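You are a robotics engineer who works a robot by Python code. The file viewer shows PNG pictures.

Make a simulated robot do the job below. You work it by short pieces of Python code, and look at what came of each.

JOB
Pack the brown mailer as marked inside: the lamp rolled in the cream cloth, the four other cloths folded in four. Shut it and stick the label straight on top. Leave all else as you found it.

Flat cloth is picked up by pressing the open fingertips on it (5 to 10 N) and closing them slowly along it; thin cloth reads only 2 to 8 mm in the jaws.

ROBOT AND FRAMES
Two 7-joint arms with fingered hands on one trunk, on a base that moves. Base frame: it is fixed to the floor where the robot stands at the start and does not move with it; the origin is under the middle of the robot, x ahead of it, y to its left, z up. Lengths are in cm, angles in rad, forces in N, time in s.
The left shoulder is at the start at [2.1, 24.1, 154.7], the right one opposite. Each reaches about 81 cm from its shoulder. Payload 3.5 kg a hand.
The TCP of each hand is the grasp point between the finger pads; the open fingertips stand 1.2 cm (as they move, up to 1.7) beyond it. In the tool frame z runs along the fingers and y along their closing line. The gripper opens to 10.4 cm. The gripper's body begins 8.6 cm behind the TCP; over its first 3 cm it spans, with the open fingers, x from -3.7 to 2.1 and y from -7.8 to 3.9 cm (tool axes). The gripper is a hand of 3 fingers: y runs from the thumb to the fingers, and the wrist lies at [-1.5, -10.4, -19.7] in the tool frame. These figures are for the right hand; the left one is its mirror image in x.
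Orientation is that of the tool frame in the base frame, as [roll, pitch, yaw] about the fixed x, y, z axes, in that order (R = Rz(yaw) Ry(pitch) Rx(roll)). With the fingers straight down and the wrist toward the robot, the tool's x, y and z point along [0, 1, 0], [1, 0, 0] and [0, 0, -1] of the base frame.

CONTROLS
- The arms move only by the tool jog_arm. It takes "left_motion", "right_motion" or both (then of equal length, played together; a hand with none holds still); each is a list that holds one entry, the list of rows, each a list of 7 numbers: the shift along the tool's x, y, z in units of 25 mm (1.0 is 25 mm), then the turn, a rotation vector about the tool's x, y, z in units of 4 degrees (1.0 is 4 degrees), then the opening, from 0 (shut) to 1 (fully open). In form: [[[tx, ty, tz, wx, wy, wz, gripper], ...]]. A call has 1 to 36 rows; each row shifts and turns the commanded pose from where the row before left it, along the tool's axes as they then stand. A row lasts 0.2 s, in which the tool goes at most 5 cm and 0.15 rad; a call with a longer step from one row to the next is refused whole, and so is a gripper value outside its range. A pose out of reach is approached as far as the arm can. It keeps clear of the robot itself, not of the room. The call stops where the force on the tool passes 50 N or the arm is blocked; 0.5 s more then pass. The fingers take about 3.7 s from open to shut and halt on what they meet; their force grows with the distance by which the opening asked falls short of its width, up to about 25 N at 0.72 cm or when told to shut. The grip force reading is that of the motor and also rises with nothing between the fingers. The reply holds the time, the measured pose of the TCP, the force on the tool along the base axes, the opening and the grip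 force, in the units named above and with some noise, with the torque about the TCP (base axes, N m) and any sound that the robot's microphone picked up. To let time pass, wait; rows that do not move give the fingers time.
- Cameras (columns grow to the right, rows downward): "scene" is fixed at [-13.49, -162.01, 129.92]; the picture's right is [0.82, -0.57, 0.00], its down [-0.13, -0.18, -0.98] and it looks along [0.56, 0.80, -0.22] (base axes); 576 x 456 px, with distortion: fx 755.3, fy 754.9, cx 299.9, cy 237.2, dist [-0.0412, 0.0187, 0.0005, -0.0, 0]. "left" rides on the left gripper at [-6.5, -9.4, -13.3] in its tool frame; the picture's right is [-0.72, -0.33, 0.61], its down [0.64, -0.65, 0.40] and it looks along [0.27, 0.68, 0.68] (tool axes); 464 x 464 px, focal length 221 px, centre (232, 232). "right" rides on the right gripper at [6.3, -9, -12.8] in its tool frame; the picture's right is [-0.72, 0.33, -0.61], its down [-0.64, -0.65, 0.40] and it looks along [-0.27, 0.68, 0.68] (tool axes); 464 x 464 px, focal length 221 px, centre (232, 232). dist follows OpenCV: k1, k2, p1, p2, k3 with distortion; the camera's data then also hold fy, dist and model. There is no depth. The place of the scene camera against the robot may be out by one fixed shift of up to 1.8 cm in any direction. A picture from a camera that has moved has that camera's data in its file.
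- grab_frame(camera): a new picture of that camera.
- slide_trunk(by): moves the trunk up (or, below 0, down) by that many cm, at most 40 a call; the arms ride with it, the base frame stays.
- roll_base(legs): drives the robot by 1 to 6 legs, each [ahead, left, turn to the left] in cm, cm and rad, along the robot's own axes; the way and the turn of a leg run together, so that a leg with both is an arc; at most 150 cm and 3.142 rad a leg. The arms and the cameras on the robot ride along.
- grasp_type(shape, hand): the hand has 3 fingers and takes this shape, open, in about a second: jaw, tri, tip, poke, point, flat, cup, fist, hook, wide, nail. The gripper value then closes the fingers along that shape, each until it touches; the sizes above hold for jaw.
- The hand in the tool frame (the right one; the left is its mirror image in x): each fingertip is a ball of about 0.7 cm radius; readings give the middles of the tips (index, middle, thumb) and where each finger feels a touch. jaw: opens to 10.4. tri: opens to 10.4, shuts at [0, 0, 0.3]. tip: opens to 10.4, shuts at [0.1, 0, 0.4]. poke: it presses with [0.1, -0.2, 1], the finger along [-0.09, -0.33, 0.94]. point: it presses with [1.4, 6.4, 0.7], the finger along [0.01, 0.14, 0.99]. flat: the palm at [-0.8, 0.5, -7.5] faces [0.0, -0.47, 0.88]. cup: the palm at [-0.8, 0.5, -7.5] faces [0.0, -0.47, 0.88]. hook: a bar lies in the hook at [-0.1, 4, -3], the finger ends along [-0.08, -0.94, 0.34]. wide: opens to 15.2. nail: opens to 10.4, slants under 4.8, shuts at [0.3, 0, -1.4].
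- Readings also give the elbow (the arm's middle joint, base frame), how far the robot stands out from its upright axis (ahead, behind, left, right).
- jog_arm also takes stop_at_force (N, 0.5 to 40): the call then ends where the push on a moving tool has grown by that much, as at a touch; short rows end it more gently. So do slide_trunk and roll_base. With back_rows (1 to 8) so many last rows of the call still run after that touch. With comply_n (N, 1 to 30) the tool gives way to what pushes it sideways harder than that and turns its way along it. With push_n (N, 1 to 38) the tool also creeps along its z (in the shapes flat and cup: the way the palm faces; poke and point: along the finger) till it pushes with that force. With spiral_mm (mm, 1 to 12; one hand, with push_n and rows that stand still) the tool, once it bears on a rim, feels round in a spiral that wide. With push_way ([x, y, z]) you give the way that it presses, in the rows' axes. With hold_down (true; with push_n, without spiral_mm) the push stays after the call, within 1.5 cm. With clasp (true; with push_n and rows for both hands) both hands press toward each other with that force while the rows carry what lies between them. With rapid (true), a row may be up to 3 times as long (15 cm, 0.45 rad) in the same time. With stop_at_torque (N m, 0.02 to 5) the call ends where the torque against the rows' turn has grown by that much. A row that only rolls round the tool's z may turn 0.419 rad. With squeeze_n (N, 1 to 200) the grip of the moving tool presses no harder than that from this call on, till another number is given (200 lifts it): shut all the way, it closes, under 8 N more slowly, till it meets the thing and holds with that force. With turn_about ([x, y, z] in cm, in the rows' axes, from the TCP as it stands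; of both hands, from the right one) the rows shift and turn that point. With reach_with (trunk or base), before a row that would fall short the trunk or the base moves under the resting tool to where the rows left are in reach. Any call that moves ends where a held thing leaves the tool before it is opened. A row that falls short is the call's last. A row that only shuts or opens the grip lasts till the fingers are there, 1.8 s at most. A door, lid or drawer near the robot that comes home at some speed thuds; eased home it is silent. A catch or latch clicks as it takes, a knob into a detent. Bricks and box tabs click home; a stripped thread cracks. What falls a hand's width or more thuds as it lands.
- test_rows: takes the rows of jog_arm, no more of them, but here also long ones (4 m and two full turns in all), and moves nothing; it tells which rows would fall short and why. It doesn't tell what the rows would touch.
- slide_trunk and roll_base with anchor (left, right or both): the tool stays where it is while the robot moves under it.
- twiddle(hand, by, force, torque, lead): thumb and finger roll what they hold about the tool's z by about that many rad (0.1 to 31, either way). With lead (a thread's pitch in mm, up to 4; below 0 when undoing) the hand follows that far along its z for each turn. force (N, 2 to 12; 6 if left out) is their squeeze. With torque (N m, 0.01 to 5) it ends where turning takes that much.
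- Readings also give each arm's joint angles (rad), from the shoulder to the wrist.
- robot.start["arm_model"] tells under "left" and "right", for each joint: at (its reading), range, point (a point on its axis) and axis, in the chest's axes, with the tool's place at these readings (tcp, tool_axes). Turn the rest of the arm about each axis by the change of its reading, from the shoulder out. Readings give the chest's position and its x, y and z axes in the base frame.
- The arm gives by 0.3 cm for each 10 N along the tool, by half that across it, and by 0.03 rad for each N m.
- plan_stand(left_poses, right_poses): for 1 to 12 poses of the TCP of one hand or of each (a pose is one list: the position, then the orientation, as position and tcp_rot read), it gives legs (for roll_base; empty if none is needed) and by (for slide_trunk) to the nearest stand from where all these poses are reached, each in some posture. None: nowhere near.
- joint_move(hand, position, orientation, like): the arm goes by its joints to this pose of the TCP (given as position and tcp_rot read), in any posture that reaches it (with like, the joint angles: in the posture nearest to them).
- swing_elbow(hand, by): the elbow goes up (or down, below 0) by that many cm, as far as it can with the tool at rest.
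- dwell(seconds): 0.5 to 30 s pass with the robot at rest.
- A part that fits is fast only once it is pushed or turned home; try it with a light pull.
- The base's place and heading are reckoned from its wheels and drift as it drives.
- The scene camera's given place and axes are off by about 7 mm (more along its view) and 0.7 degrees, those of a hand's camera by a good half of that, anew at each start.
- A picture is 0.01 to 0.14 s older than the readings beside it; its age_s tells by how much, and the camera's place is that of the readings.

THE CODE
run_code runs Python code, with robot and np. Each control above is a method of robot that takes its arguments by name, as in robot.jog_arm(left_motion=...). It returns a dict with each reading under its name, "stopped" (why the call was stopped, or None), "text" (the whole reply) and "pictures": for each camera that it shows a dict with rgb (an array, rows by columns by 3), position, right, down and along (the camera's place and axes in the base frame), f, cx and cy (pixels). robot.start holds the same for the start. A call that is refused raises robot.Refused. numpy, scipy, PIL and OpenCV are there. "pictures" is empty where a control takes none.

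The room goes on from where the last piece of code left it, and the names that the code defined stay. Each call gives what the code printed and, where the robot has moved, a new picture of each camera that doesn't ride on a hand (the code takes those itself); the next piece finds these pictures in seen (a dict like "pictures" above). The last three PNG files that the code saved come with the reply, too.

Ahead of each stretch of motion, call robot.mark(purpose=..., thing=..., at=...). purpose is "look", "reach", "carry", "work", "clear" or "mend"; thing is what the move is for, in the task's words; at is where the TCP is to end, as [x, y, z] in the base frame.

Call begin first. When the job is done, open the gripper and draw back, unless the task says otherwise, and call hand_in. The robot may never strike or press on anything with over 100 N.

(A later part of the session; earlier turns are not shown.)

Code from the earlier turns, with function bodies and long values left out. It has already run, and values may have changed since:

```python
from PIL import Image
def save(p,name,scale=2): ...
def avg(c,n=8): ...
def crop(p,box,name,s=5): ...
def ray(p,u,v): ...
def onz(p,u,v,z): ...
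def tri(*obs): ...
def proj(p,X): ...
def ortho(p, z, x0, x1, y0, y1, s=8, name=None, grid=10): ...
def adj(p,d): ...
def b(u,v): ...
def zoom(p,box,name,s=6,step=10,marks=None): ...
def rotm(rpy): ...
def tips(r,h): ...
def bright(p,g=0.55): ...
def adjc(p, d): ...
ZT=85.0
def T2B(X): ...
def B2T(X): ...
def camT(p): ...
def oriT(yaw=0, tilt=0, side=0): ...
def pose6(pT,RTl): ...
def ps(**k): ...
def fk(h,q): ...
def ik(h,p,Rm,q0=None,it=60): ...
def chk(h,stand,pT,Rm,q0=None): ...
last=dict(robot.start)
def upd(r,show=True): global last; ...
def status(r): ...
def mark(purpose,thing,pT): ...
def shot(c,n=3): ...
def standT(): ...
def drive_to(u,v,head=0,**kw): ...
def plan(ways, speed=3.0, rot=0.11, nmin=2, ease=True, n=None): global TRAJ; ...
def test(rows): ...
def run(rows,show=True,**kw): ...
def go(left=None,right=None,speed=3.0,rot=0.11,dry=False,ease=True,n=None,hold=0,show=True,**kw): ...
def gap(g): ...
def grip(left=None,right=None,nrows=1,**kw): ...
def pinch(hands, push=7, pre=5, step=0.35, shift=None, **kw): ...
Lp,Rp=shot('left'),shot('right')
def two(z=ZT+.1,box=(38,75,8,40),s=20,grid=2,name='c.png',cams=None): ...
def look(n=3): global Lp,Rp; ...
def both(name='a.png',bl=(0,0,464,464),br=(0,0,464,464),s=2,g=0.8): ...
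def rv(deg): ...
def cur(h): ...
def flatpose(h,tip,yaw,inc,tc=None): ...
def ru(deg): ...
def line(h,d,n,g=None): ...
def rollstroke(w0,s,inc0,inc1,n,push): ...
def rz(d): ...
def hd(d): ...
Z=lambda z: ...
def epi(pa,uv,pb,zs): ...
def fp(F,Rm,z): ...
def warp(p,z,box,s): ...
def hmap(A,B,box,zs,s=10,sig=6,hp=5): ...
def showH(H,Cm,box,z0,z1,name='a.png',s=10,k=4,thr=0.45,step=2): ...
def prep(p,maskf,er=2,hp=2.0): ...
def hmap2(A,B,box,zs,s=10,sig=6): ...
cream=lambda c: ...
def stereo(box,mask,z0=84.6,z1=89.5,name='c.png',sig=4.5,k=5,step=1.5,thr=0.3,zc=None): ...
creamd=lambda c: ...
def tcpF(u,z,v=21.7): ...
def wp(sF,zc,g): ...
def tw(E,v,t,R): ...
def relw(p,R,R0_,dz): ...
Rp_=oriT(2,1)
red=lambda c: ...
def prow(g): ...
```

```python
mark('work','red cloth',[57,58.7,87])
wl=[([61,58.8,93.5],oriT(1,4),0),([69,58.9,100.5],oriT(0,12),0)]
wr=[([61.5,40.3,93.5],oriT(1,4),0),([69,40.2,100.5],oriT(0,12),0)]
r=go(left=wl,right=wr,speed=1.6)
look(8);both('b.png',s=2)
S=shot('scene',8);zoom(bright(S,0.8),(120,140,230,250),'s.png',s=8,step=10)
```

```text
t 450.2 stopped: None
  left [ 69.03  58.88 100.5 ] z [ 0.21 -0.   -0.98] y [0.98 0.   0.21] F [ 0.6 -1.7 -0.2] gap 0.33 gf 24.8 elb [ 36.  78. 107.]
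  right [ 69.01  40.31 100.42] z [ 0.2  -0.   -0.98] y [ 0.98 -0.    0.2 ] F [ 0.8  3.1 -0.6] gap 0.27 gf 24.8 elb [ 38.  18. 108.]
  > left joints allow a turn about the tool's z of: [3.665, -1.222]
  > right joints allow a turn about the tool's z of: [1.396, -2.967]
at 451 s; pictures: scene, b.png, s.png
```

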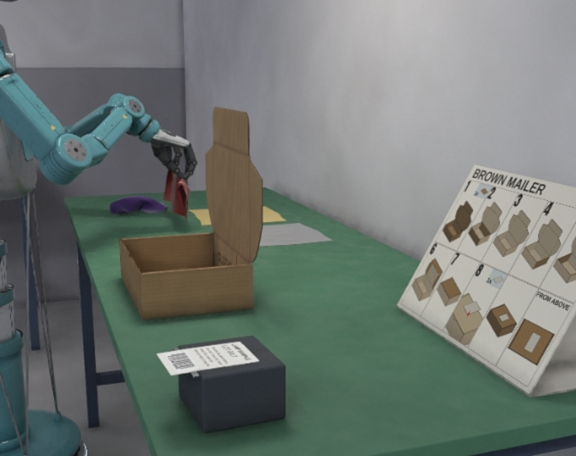

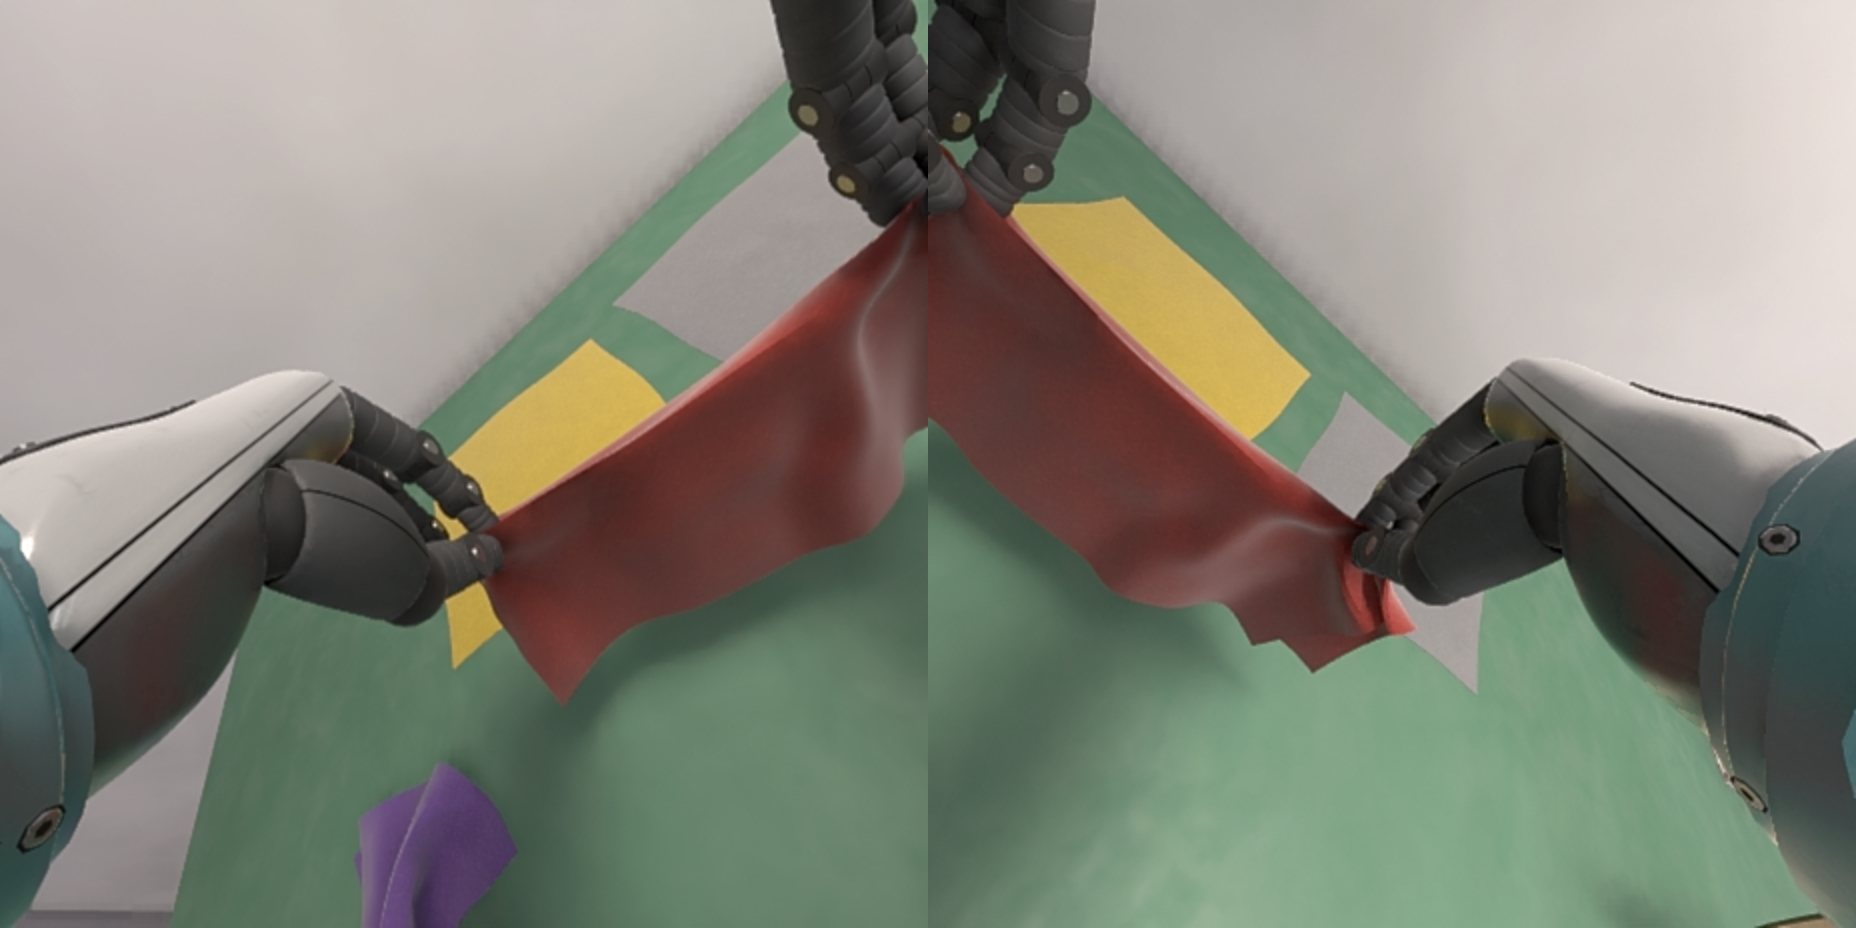

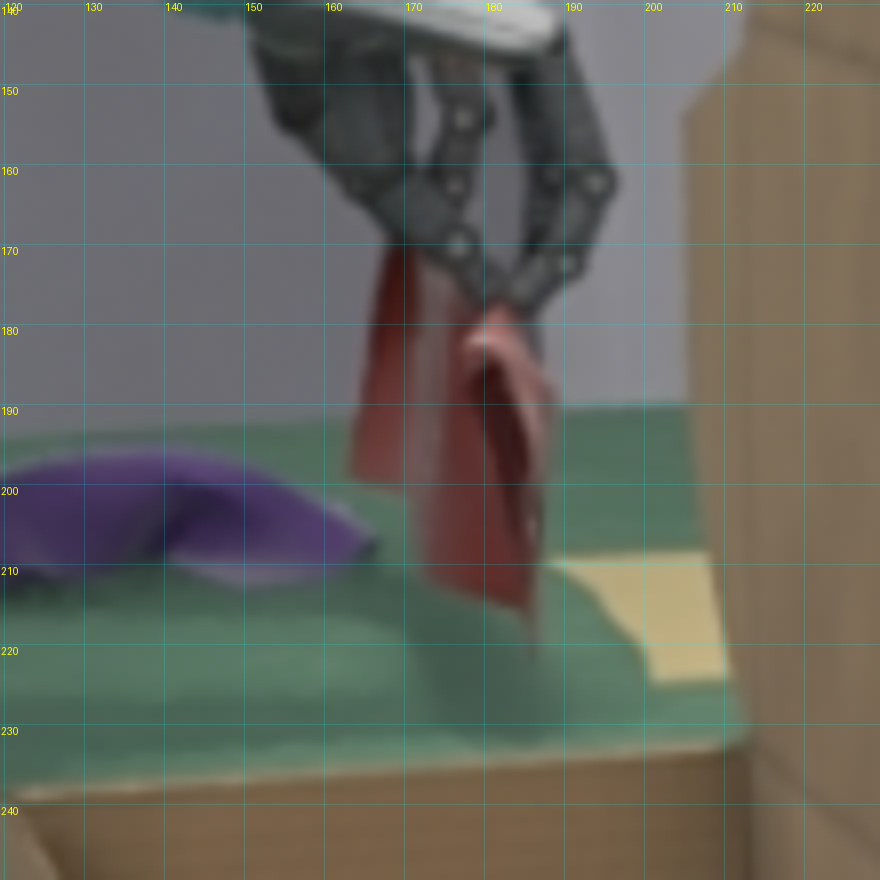

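```python
print('left near corner',tri((Lp,282.5,352),(S,163,199.3)))
print('right near corner',tri((Rp,163,322),(S,185,215.8)),' right far corner',tri((Rp,192.5,335.5),(S,186,222)))
def onu(p,px,py,u):
    o,d=ray(p,px,py);return (o+d*(u-o[0])/d[0]).round(1)
for nm,p,xy in (('L corner',Lp,(282.5,352)),('L edge',Lp,(315,313)),('L edge',Lp,(380,287)),('R near',Rp,(163,322)),('R far',Rp,(192.5,335.5)),('R edge',Rp,(100,298)),('R edge',Rp,(30,240))):
    print(nm,[onu(p,*xy,u) for u in (68,69,70)])
print(proj(S,[[69,59,100.5],[69,61,90],[69,61,87],[69,40.3,100.4],[69,37,88]]).round(1))
look(12);S=shot('scene',16);zoom(bright(S,0.6),(155,160,200,230),'s.png',s=14,step=10)
both('b.png',(220,220,400,370),(80,230,260,350),s=5,g=0.55)
```

```text
left near corner (array([67.23, 61.96, 90.26]), [0.14, 0.14])
right near corner (array([69.11, 39.26, 89.25]), [0.04, 0.04])  right far corner (array([69.18, 35.32, 88.68]), [0.68, 0.68])
L corner [array([68. , 62.6, 89. ]), array([69. , 63.5, 86.9]), array([70. , 64.5, 84.8])]
L edge [array([68. , 56.7, 91.9]), array([69. , 57.1, 90.1]), array([70. , 57.6, 88.3])]
L edge [array([68. , 50.8, 89.6]), array([69. , 50.7, 87.6]), array([70. , 50.6, 85.5])]
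R near [array([68. , 39.9, 91.2]), array([69. , 39.3, 89.4]), array([70. , 38.7, 87.5])]
R far [array([68. , 36.8, 92.1]), array([69. , 35.9, 90.4]), array([70. , 35.1, 88.6])]
R edge [array([68. , 45.9, 88.5]), array([69. , 45.8, 86.5]), array([70. , 45.8, 84.4])]
R edge [array([68. , 53.3, 90.5]), array([69. , 53.9, 88.6]), array([70. , 54.5, 86.7])]
[[170.2 165.9]
 [169.9 200.2]
 [170.2 210.1]
 [182.7 174.6]
 [186.3 221.9]]
at 451 s; pictures: s.png, b.png
```

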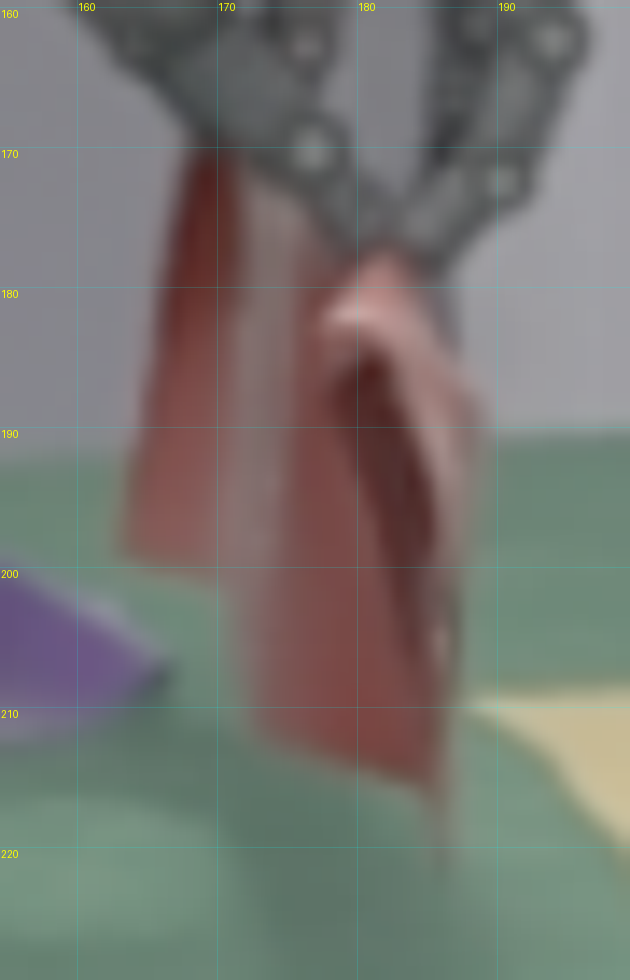

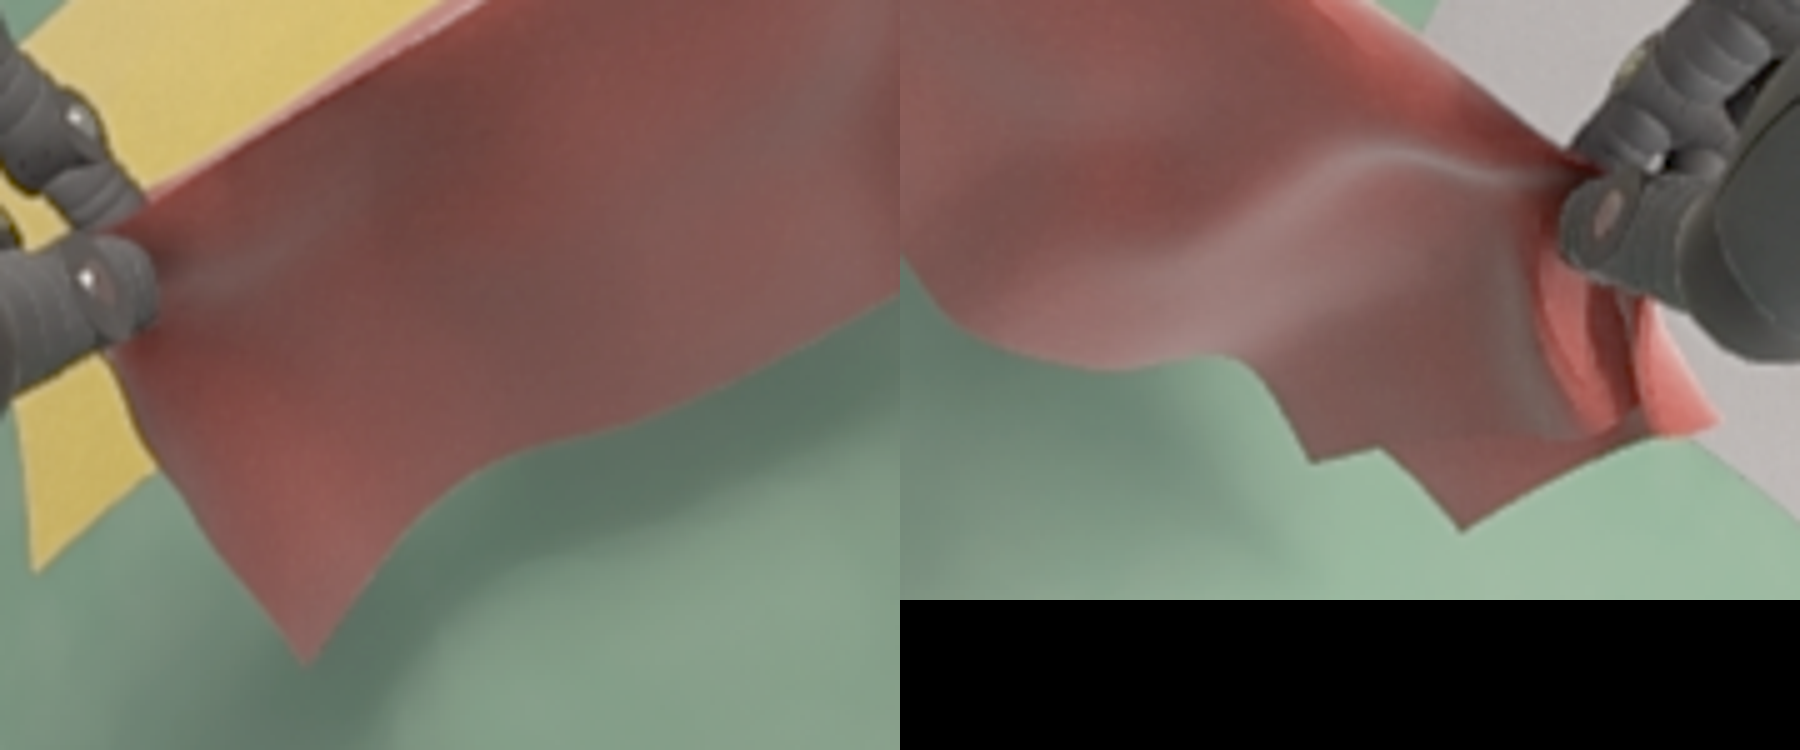

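```python
def two_w(pts,vl,vr): 
    return [([u,vl,z],oriT(0,t),0) for u,z,t in pts],[([u,vr,z],oriT(0,t),0) for u,z,t in pts]
wl,wr=two_w([(52.5,100.3,8)],58.8,40.4)
wl2,wr2=two_w([(54.5,98.6,5),(60.5,92.8,-6),(65.3,88.5,-17),(67,87.0,-22)],58.8,40.4)
r=go(left=wl+wl2,right=wr+wr2,speed=1.6,dry=True)
if 'every row' in r['text']:
    mark('work','red cloth',[67,58.8,87])
    r=go(left=wl,right=wr,speed=2.0,show=False,hold=1)
    r=go(left=wl2,right=wr2,speed=1.2)
    look(8);both('b.png',s=2);two(85.2,box=(44,76,30,68),s=20,name='a.png')
```

```text
TEST 25 rows: every row is in reach
left fingertips at the last pose, as now bent (base frame): [[80.8, 37.8, 86.2], [80.6, 40.0, 87.0], [79.9, 38.6, 87.0]]
right fingertips at the last pose, as now bent (base frame): [[76.1, 21.2, 86.3], [75.4, 19.8, 86.6], [74.9, 21.0, 87.0]]
t 457.6 stopped: None
  left [67.06 58.82 86.98] z [-0.37  0.   -0.93] y [ 0.93 -0.   -0.37] F [-0.1 -1.8 -0.5] gap 0.33 gf 24.6 elb [ 40.  74. 109.]
  right [66.97 40.39 86.99] z [-0.38 -0.   -0.93] y [ 0.93 -0.   -0.38] F [1.  1.4 0.4] gap 0.23 gf 25.7 elb [ 41.  24. 110.]
  > left joints allow a turn about the tool's z of: [1.047, -0.873]
  > right joints allow a turn about the tool's z of: [0.873, -1.047]
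at 458 s; pictures: scene, b.png, a.png
```

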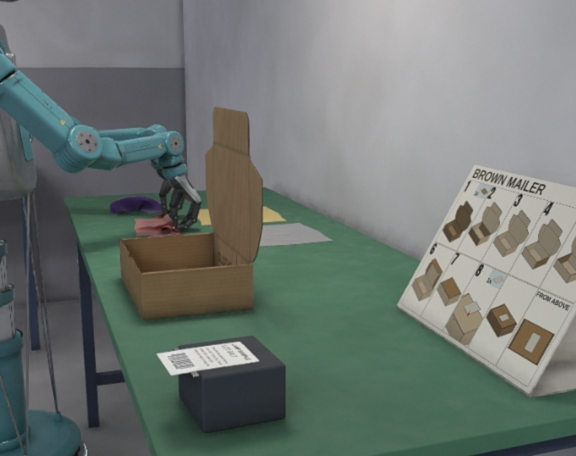

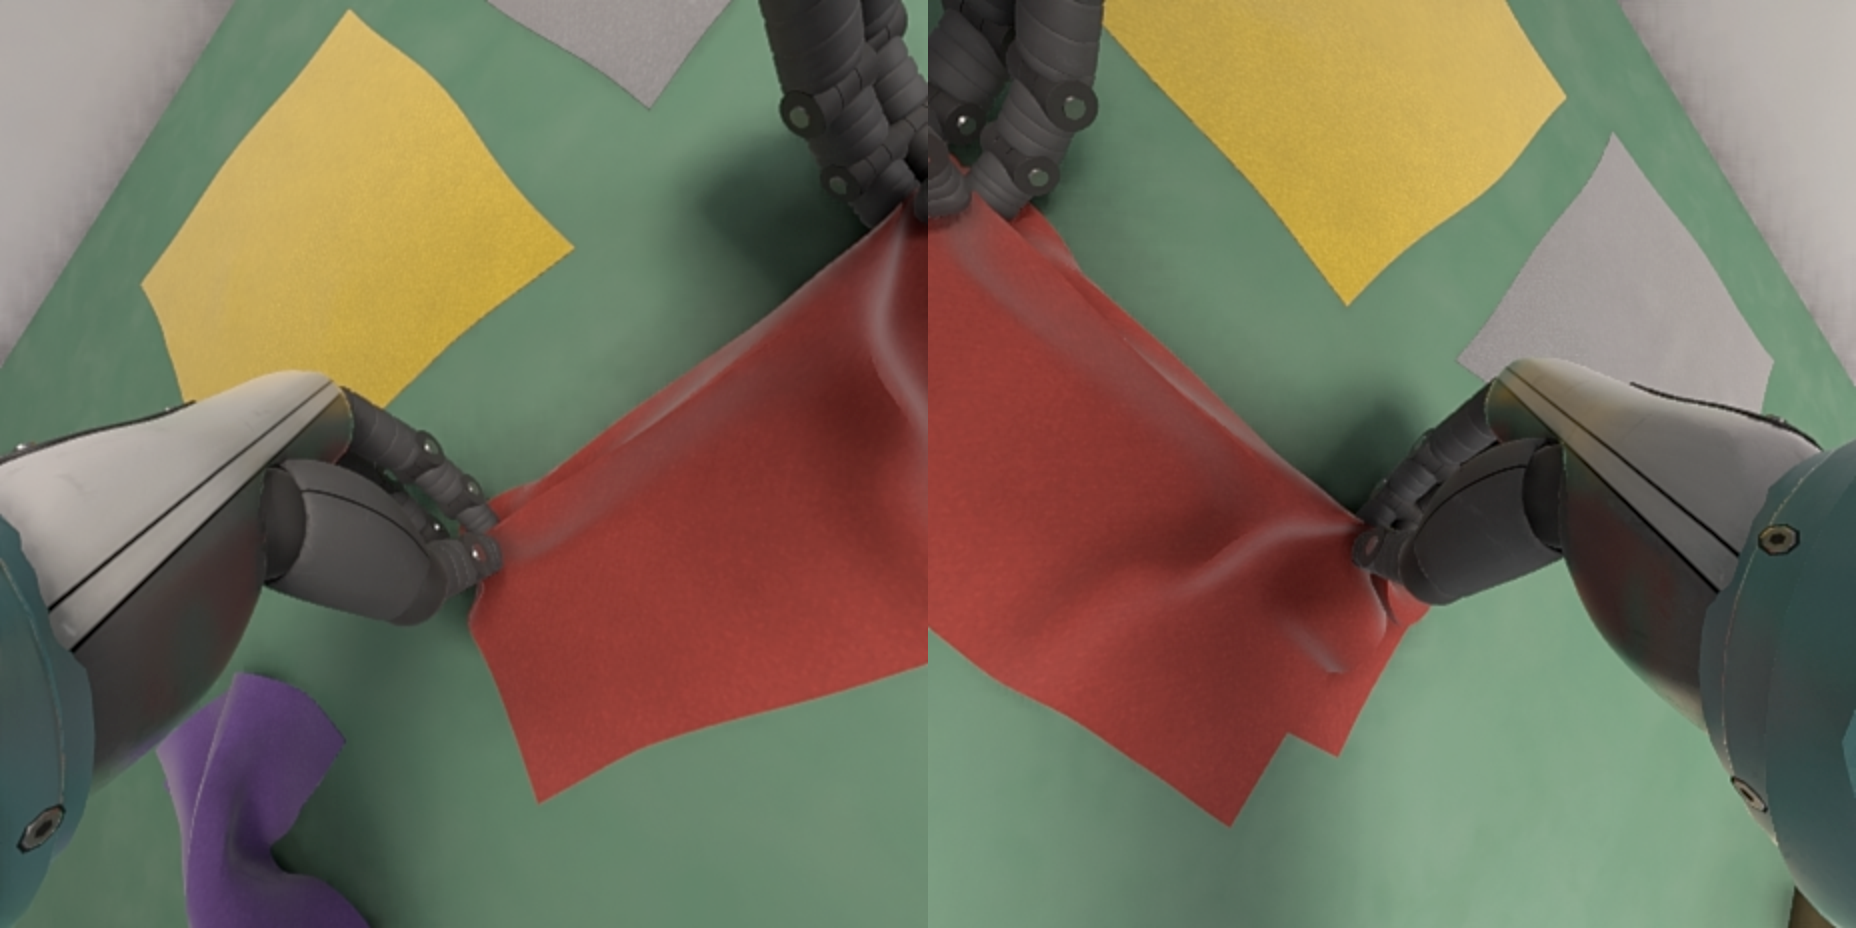

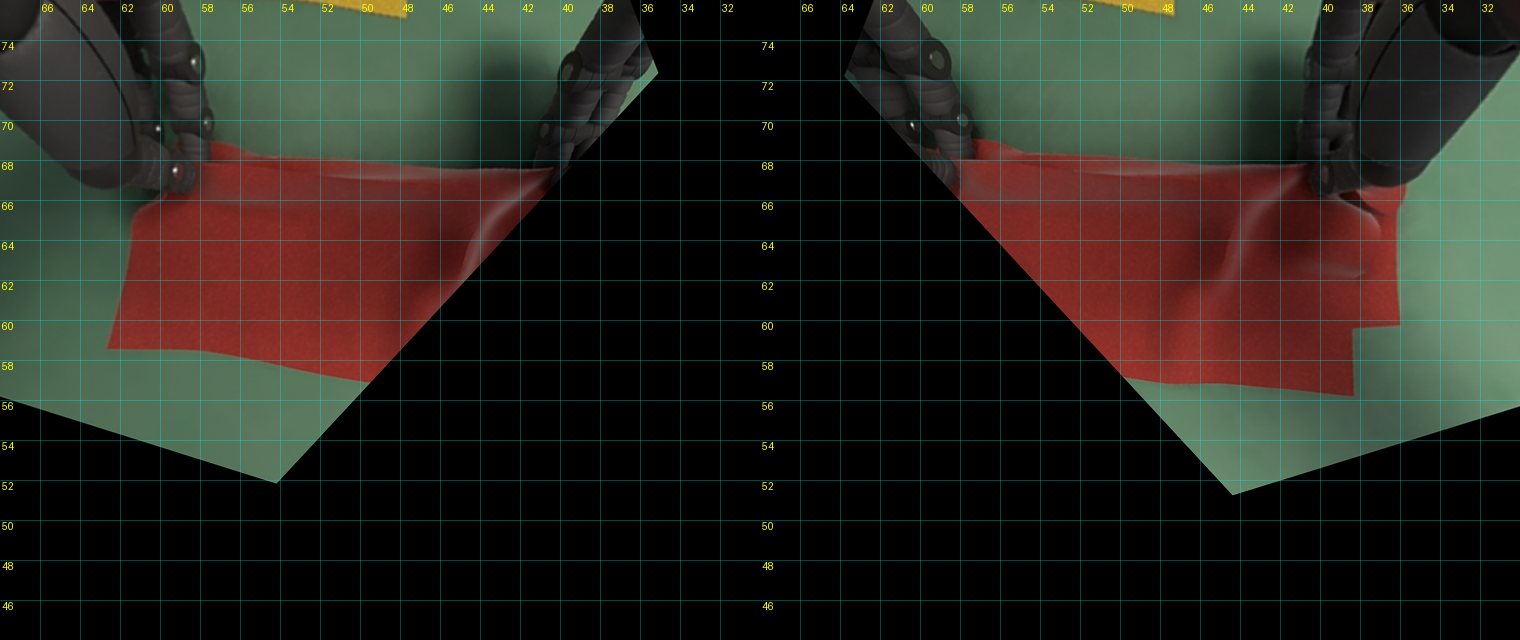

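```python
look(4)
both('a.png',s=2)
two(z=ZT+.3,box=(48,76,30,68),s=18,grid=2,name='b.png')
S=robot.grab_frame(camera='scene')
print(S.keys())
p=S['pictures']['scene'] if 'pictures' in S else S
Image.fromarray(p['rgb']).resize((1152,912),Image.BICUBIC).save('c.png')
```

```text
dict_keys(['stopped', 'text', 'taken', 'pictures'])
at 458 s; pictures: a.png, b.png, c.png
```

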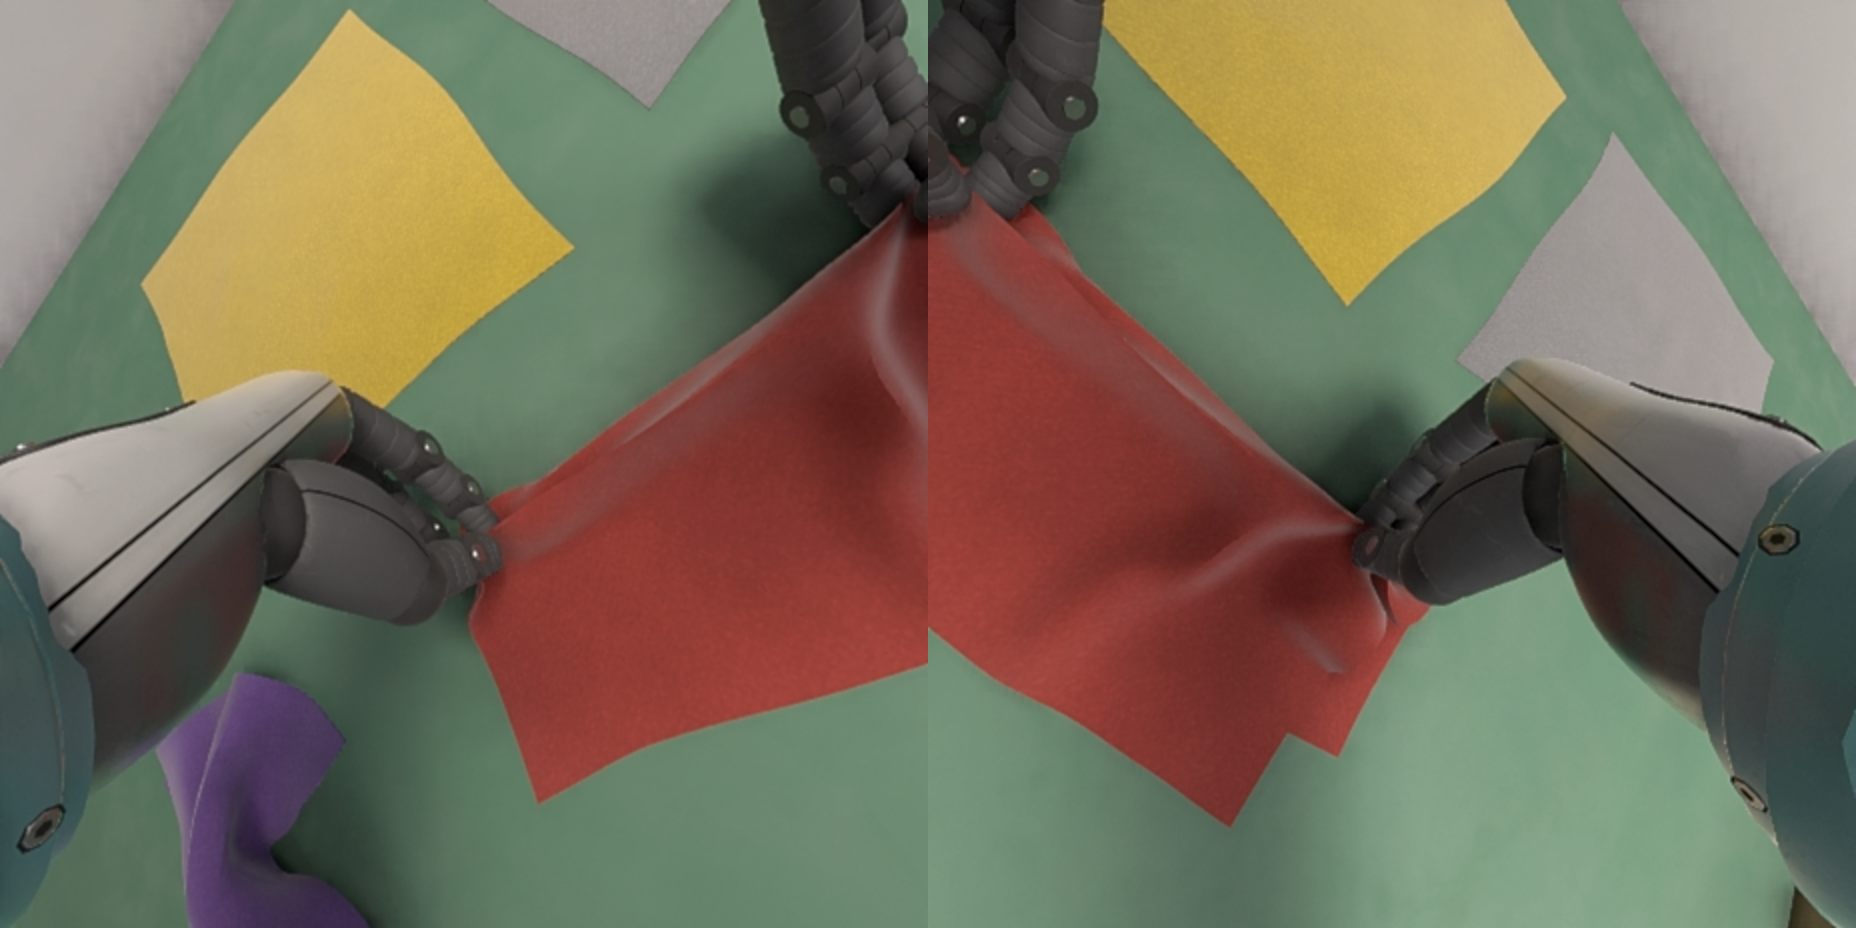

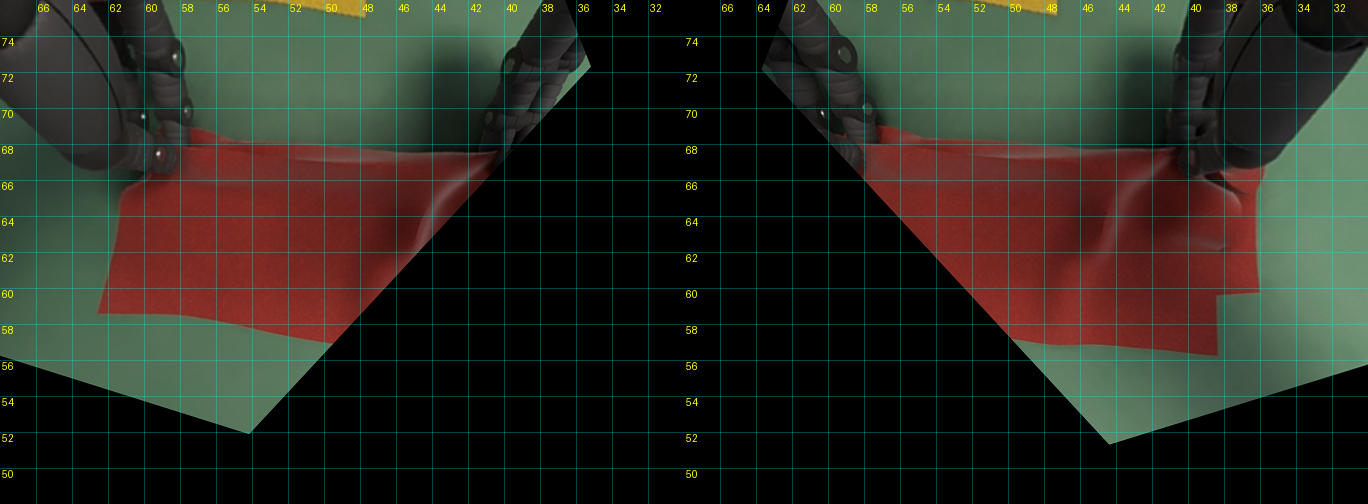

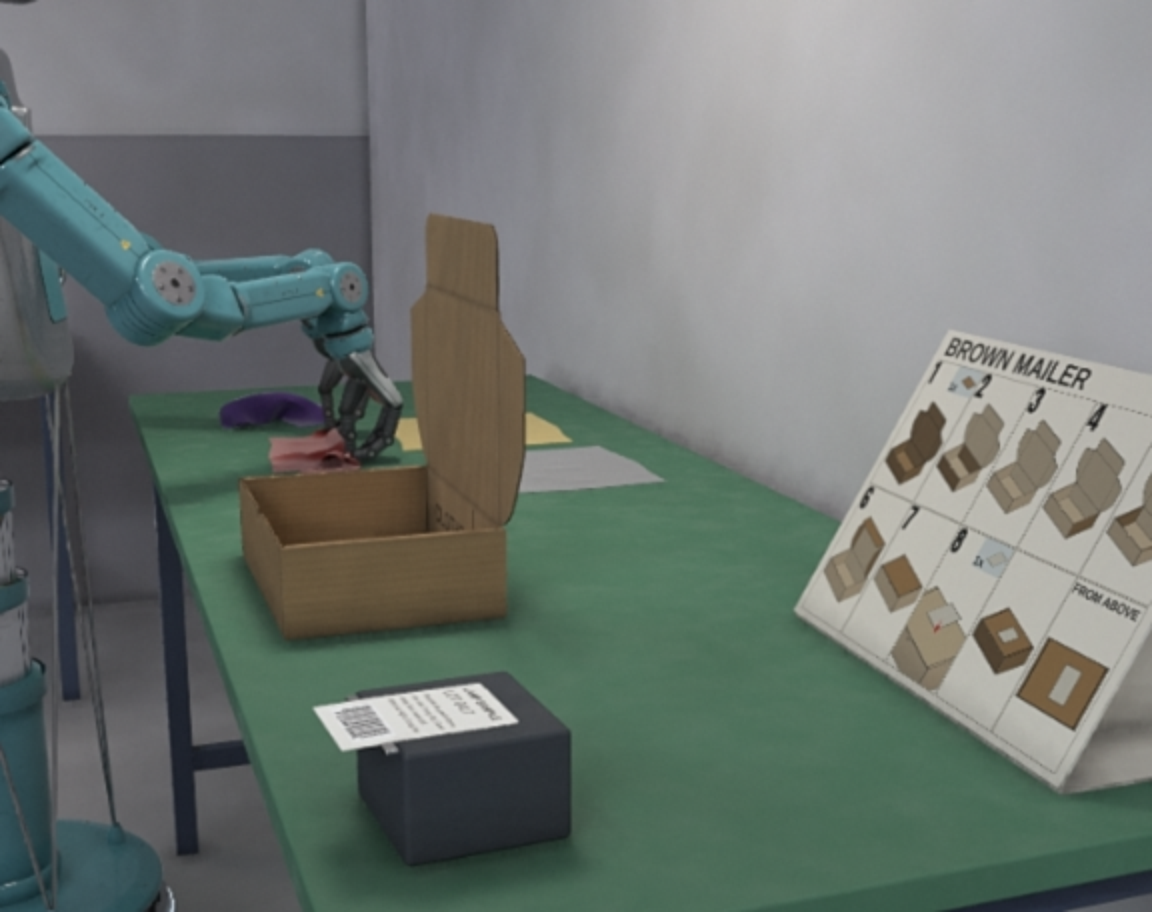

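```python
mark('work','red cloth',[70.5,40.2,87.6])
r=go(left=[([68.6,58.3,87.7],oriT(0,-22),0)],right=[([70.6,40.0,87.6],oriT(0,-22),0)],speed=1.0)
look(4)
both('a.png',s=2)
two(z=ZT+.3,box=(50,78,30,68),s=18,grid=2,name='b.png')
```

```text
t 459.2 stopped: None
  left [68.65 58.32 87.7 ] z [-0.37  0.   -0.93] y [ 0.93 -0.   -0.37] F [ 0.3 -1.6 -0.2] gap 0.33 gf 25.1 elb [ 42.  73. 111.]
  right [70.64 39.98 87.57] z [-0.38 -0.   -0.93] y [ 0.93 -0.   -0.38] F [0.7 1.5 0.5] gap 0.23 gf 25.6 elb [ 44.  26. 113.]
  > left joints allow a turn about the tool's z of: [1.047, -0.873]
  > right joints allow a turn about the tool's z of: [0.524, -0.698]
at 459 s; pictures: scene, a.png, b.png
```

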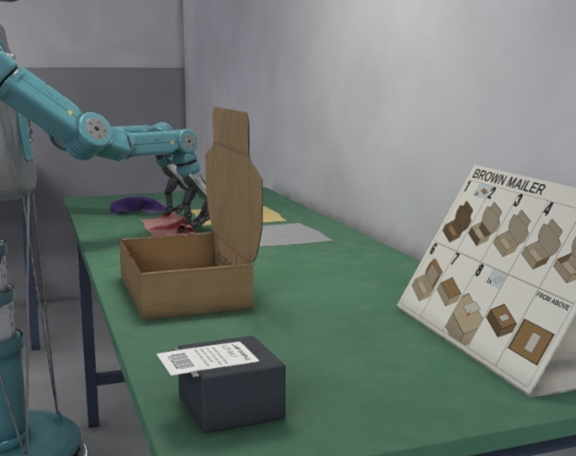

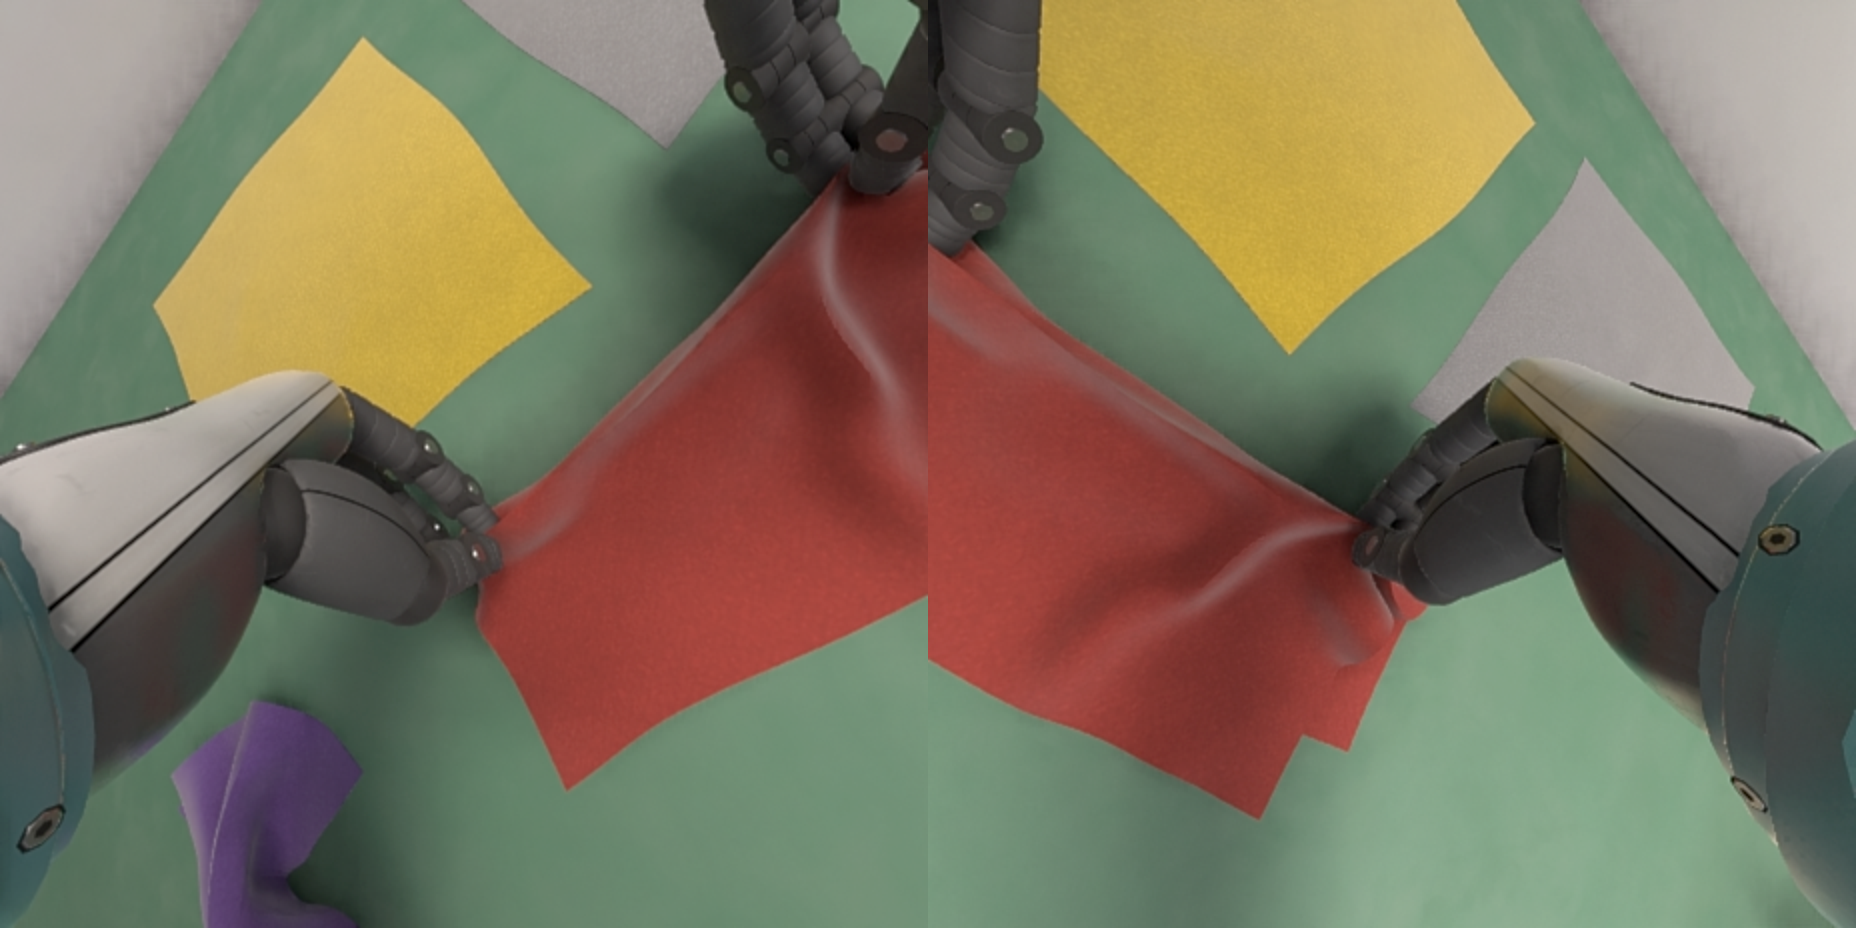

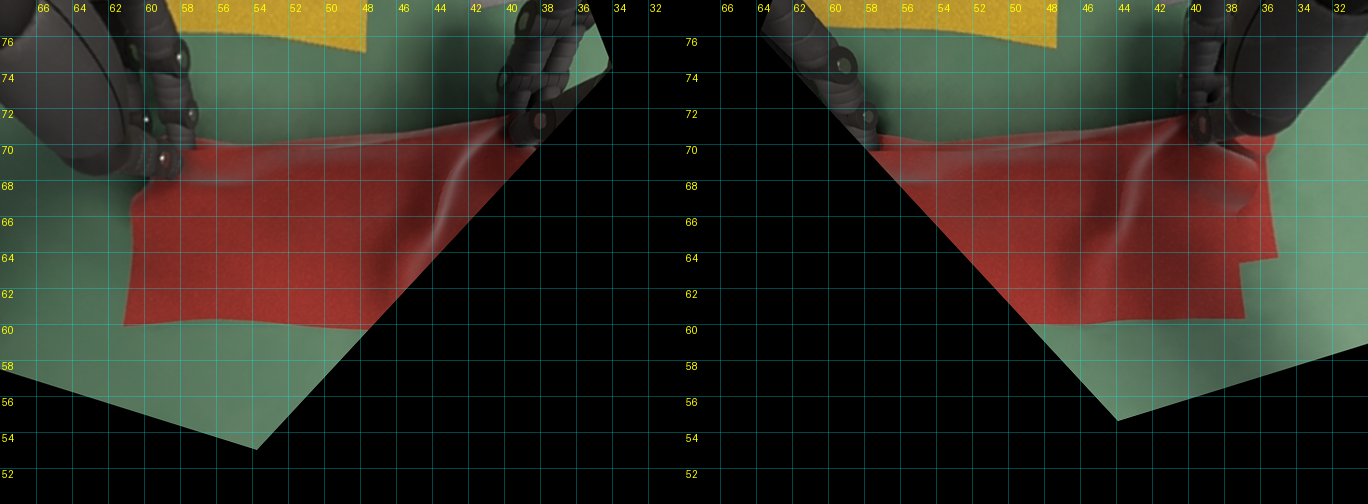

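```python
print(cur('left')[0],cur('right')[0],standT(),last['chest position'])
mark('mend','red cloth',[52,40.3,104])
W=dict(left=[([65,58.5,96],oriT(0,-14),0),([53,58.75,104],oriT(0,-5),0)],right=[([66,40.1,96],oriT(0,-14),0),([53,40.3,104],oriT(0,-5),0)])
r=go(**W,speed=2.0,dry=True);print(r['text'][:300])
```

```text
[68.647 58.316 87.7  ] [70.644 39.978 87.57 ] (array([16.499, 49.191]), np.float64(-0.010435761844881597)) [30.52, 42.11, 132.26]
TEST 15 rows: every row is in reach
left fingertips at the last pose, as now bent (base frame): [[67.5, 41.4, 103.5], [67.1, 43.6, 104.1], [66.5, 42.2, 104.0]]
right fingertips at the last pose, as now bent (base frame): [[62.7, 24.9, 103.5], [62.0, 23.5, 103.7], [61.4, 24.7, 103.9]]
every row is in reach
left fingertips at the last pose, as now bent (base frame): [[67.5, 41.4, 103.5], [67.1, 43.6, 104.1], [66.5, 42.2, 104.0]]
right fingertips at the last pose, as now bent (base frame): [[62.7, 24.9, 103.5], [62.0, 23.5, 103.7], [61.4, 24.7, 103.9]]
at 459 s; pictures: scene
```

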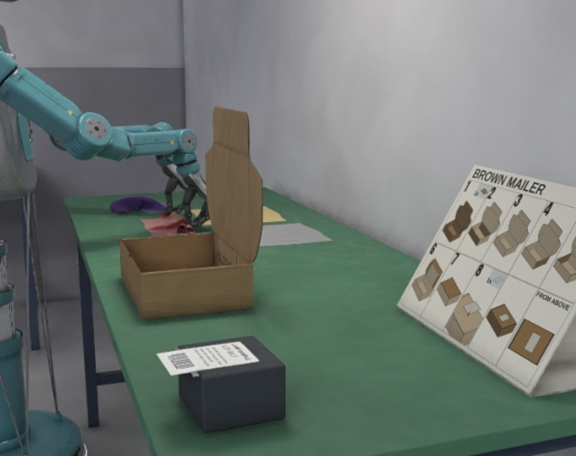

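```python
r=go(**W,speed=2.0,hold=2)
look(4)
both('a.png',s=2)
Sp=shot('scene',4)
zoom(Sp,(90,130,250,260),'b.png',s=6,step=0)
```

```text
t 462.7 stopped: None
  left [ 52.99  58.77 104.03] z [-0.09 -0.   -1.  ] y [ 1.    0.   -0.09] F [ 1.  -2.1 -0.3] gap 0.22 gf 24.6 elb [ 38.  83. 109.]
  right [ 52.95  40.22 103.92] z [-0.08  0.   -1.  ] y [ 1.   -0.01 -0.08] F [ 1.1  2.3 -0.1] gap 0.23 gf 25.5 elb [ 38.  15. 110.]
  > left_mean force: [-0.26, -2.06, -0.22]
  > right_mean force: [1.35, 2.0, -0.39]
  > left joints allow a turn about the tool's z of: [4.363, 0.0]
  > right joints allow a turn about the tool's z of: [0.0, -4.363]
at 463 s; pictures: scene, a.png, b.png
```

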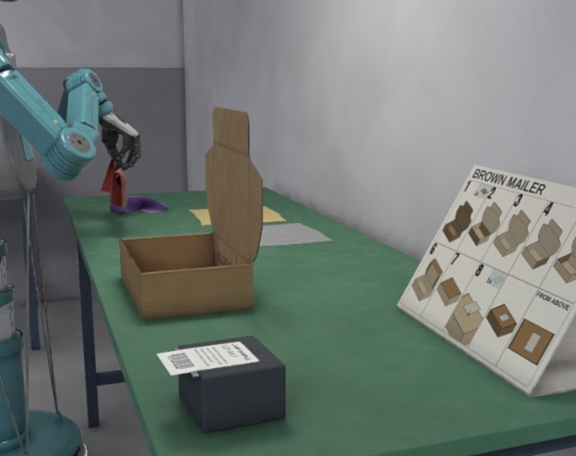

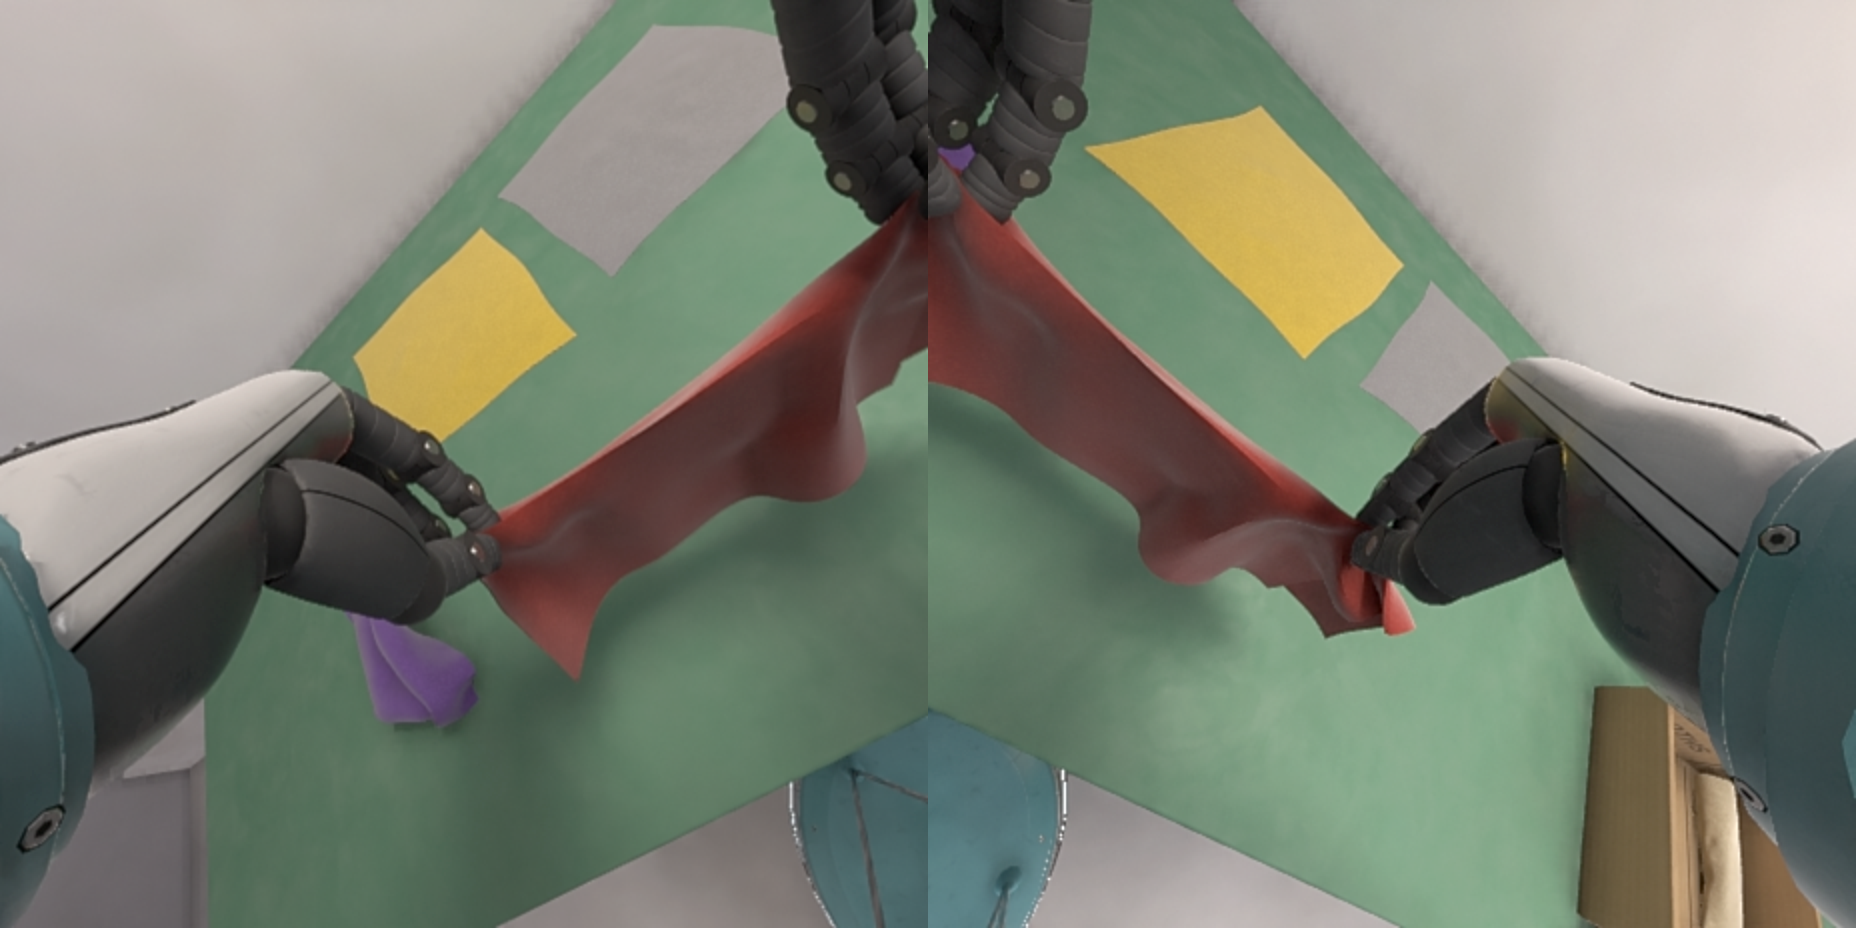

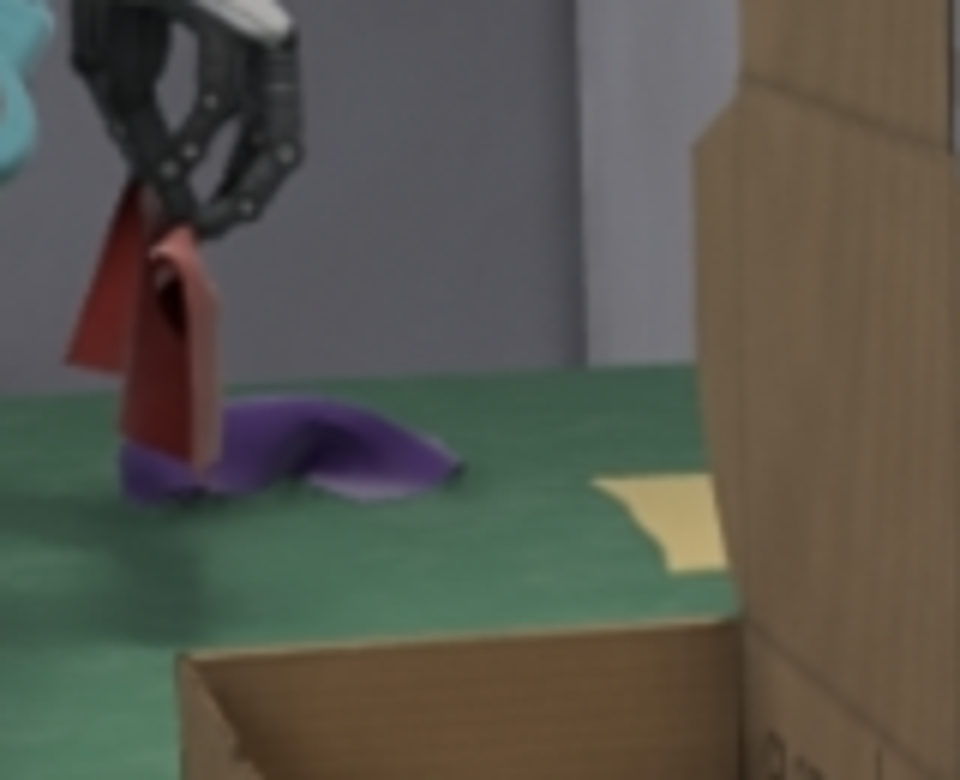

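```python
zoom(bright(Rp,0.7),(120,240,260,340),'a.png',s=8,step=10)
zoom(bright(Lp,0.7),(340,80,464,260),'b.png',s=6,step=10)
Sp=shot('scene',10)
zoom(bright(Sp,0.7),(95,150,140,220),'c.png',s=14,step=5)
```

```text
at 463 s; pictures: a.png, b.png, c.png
```

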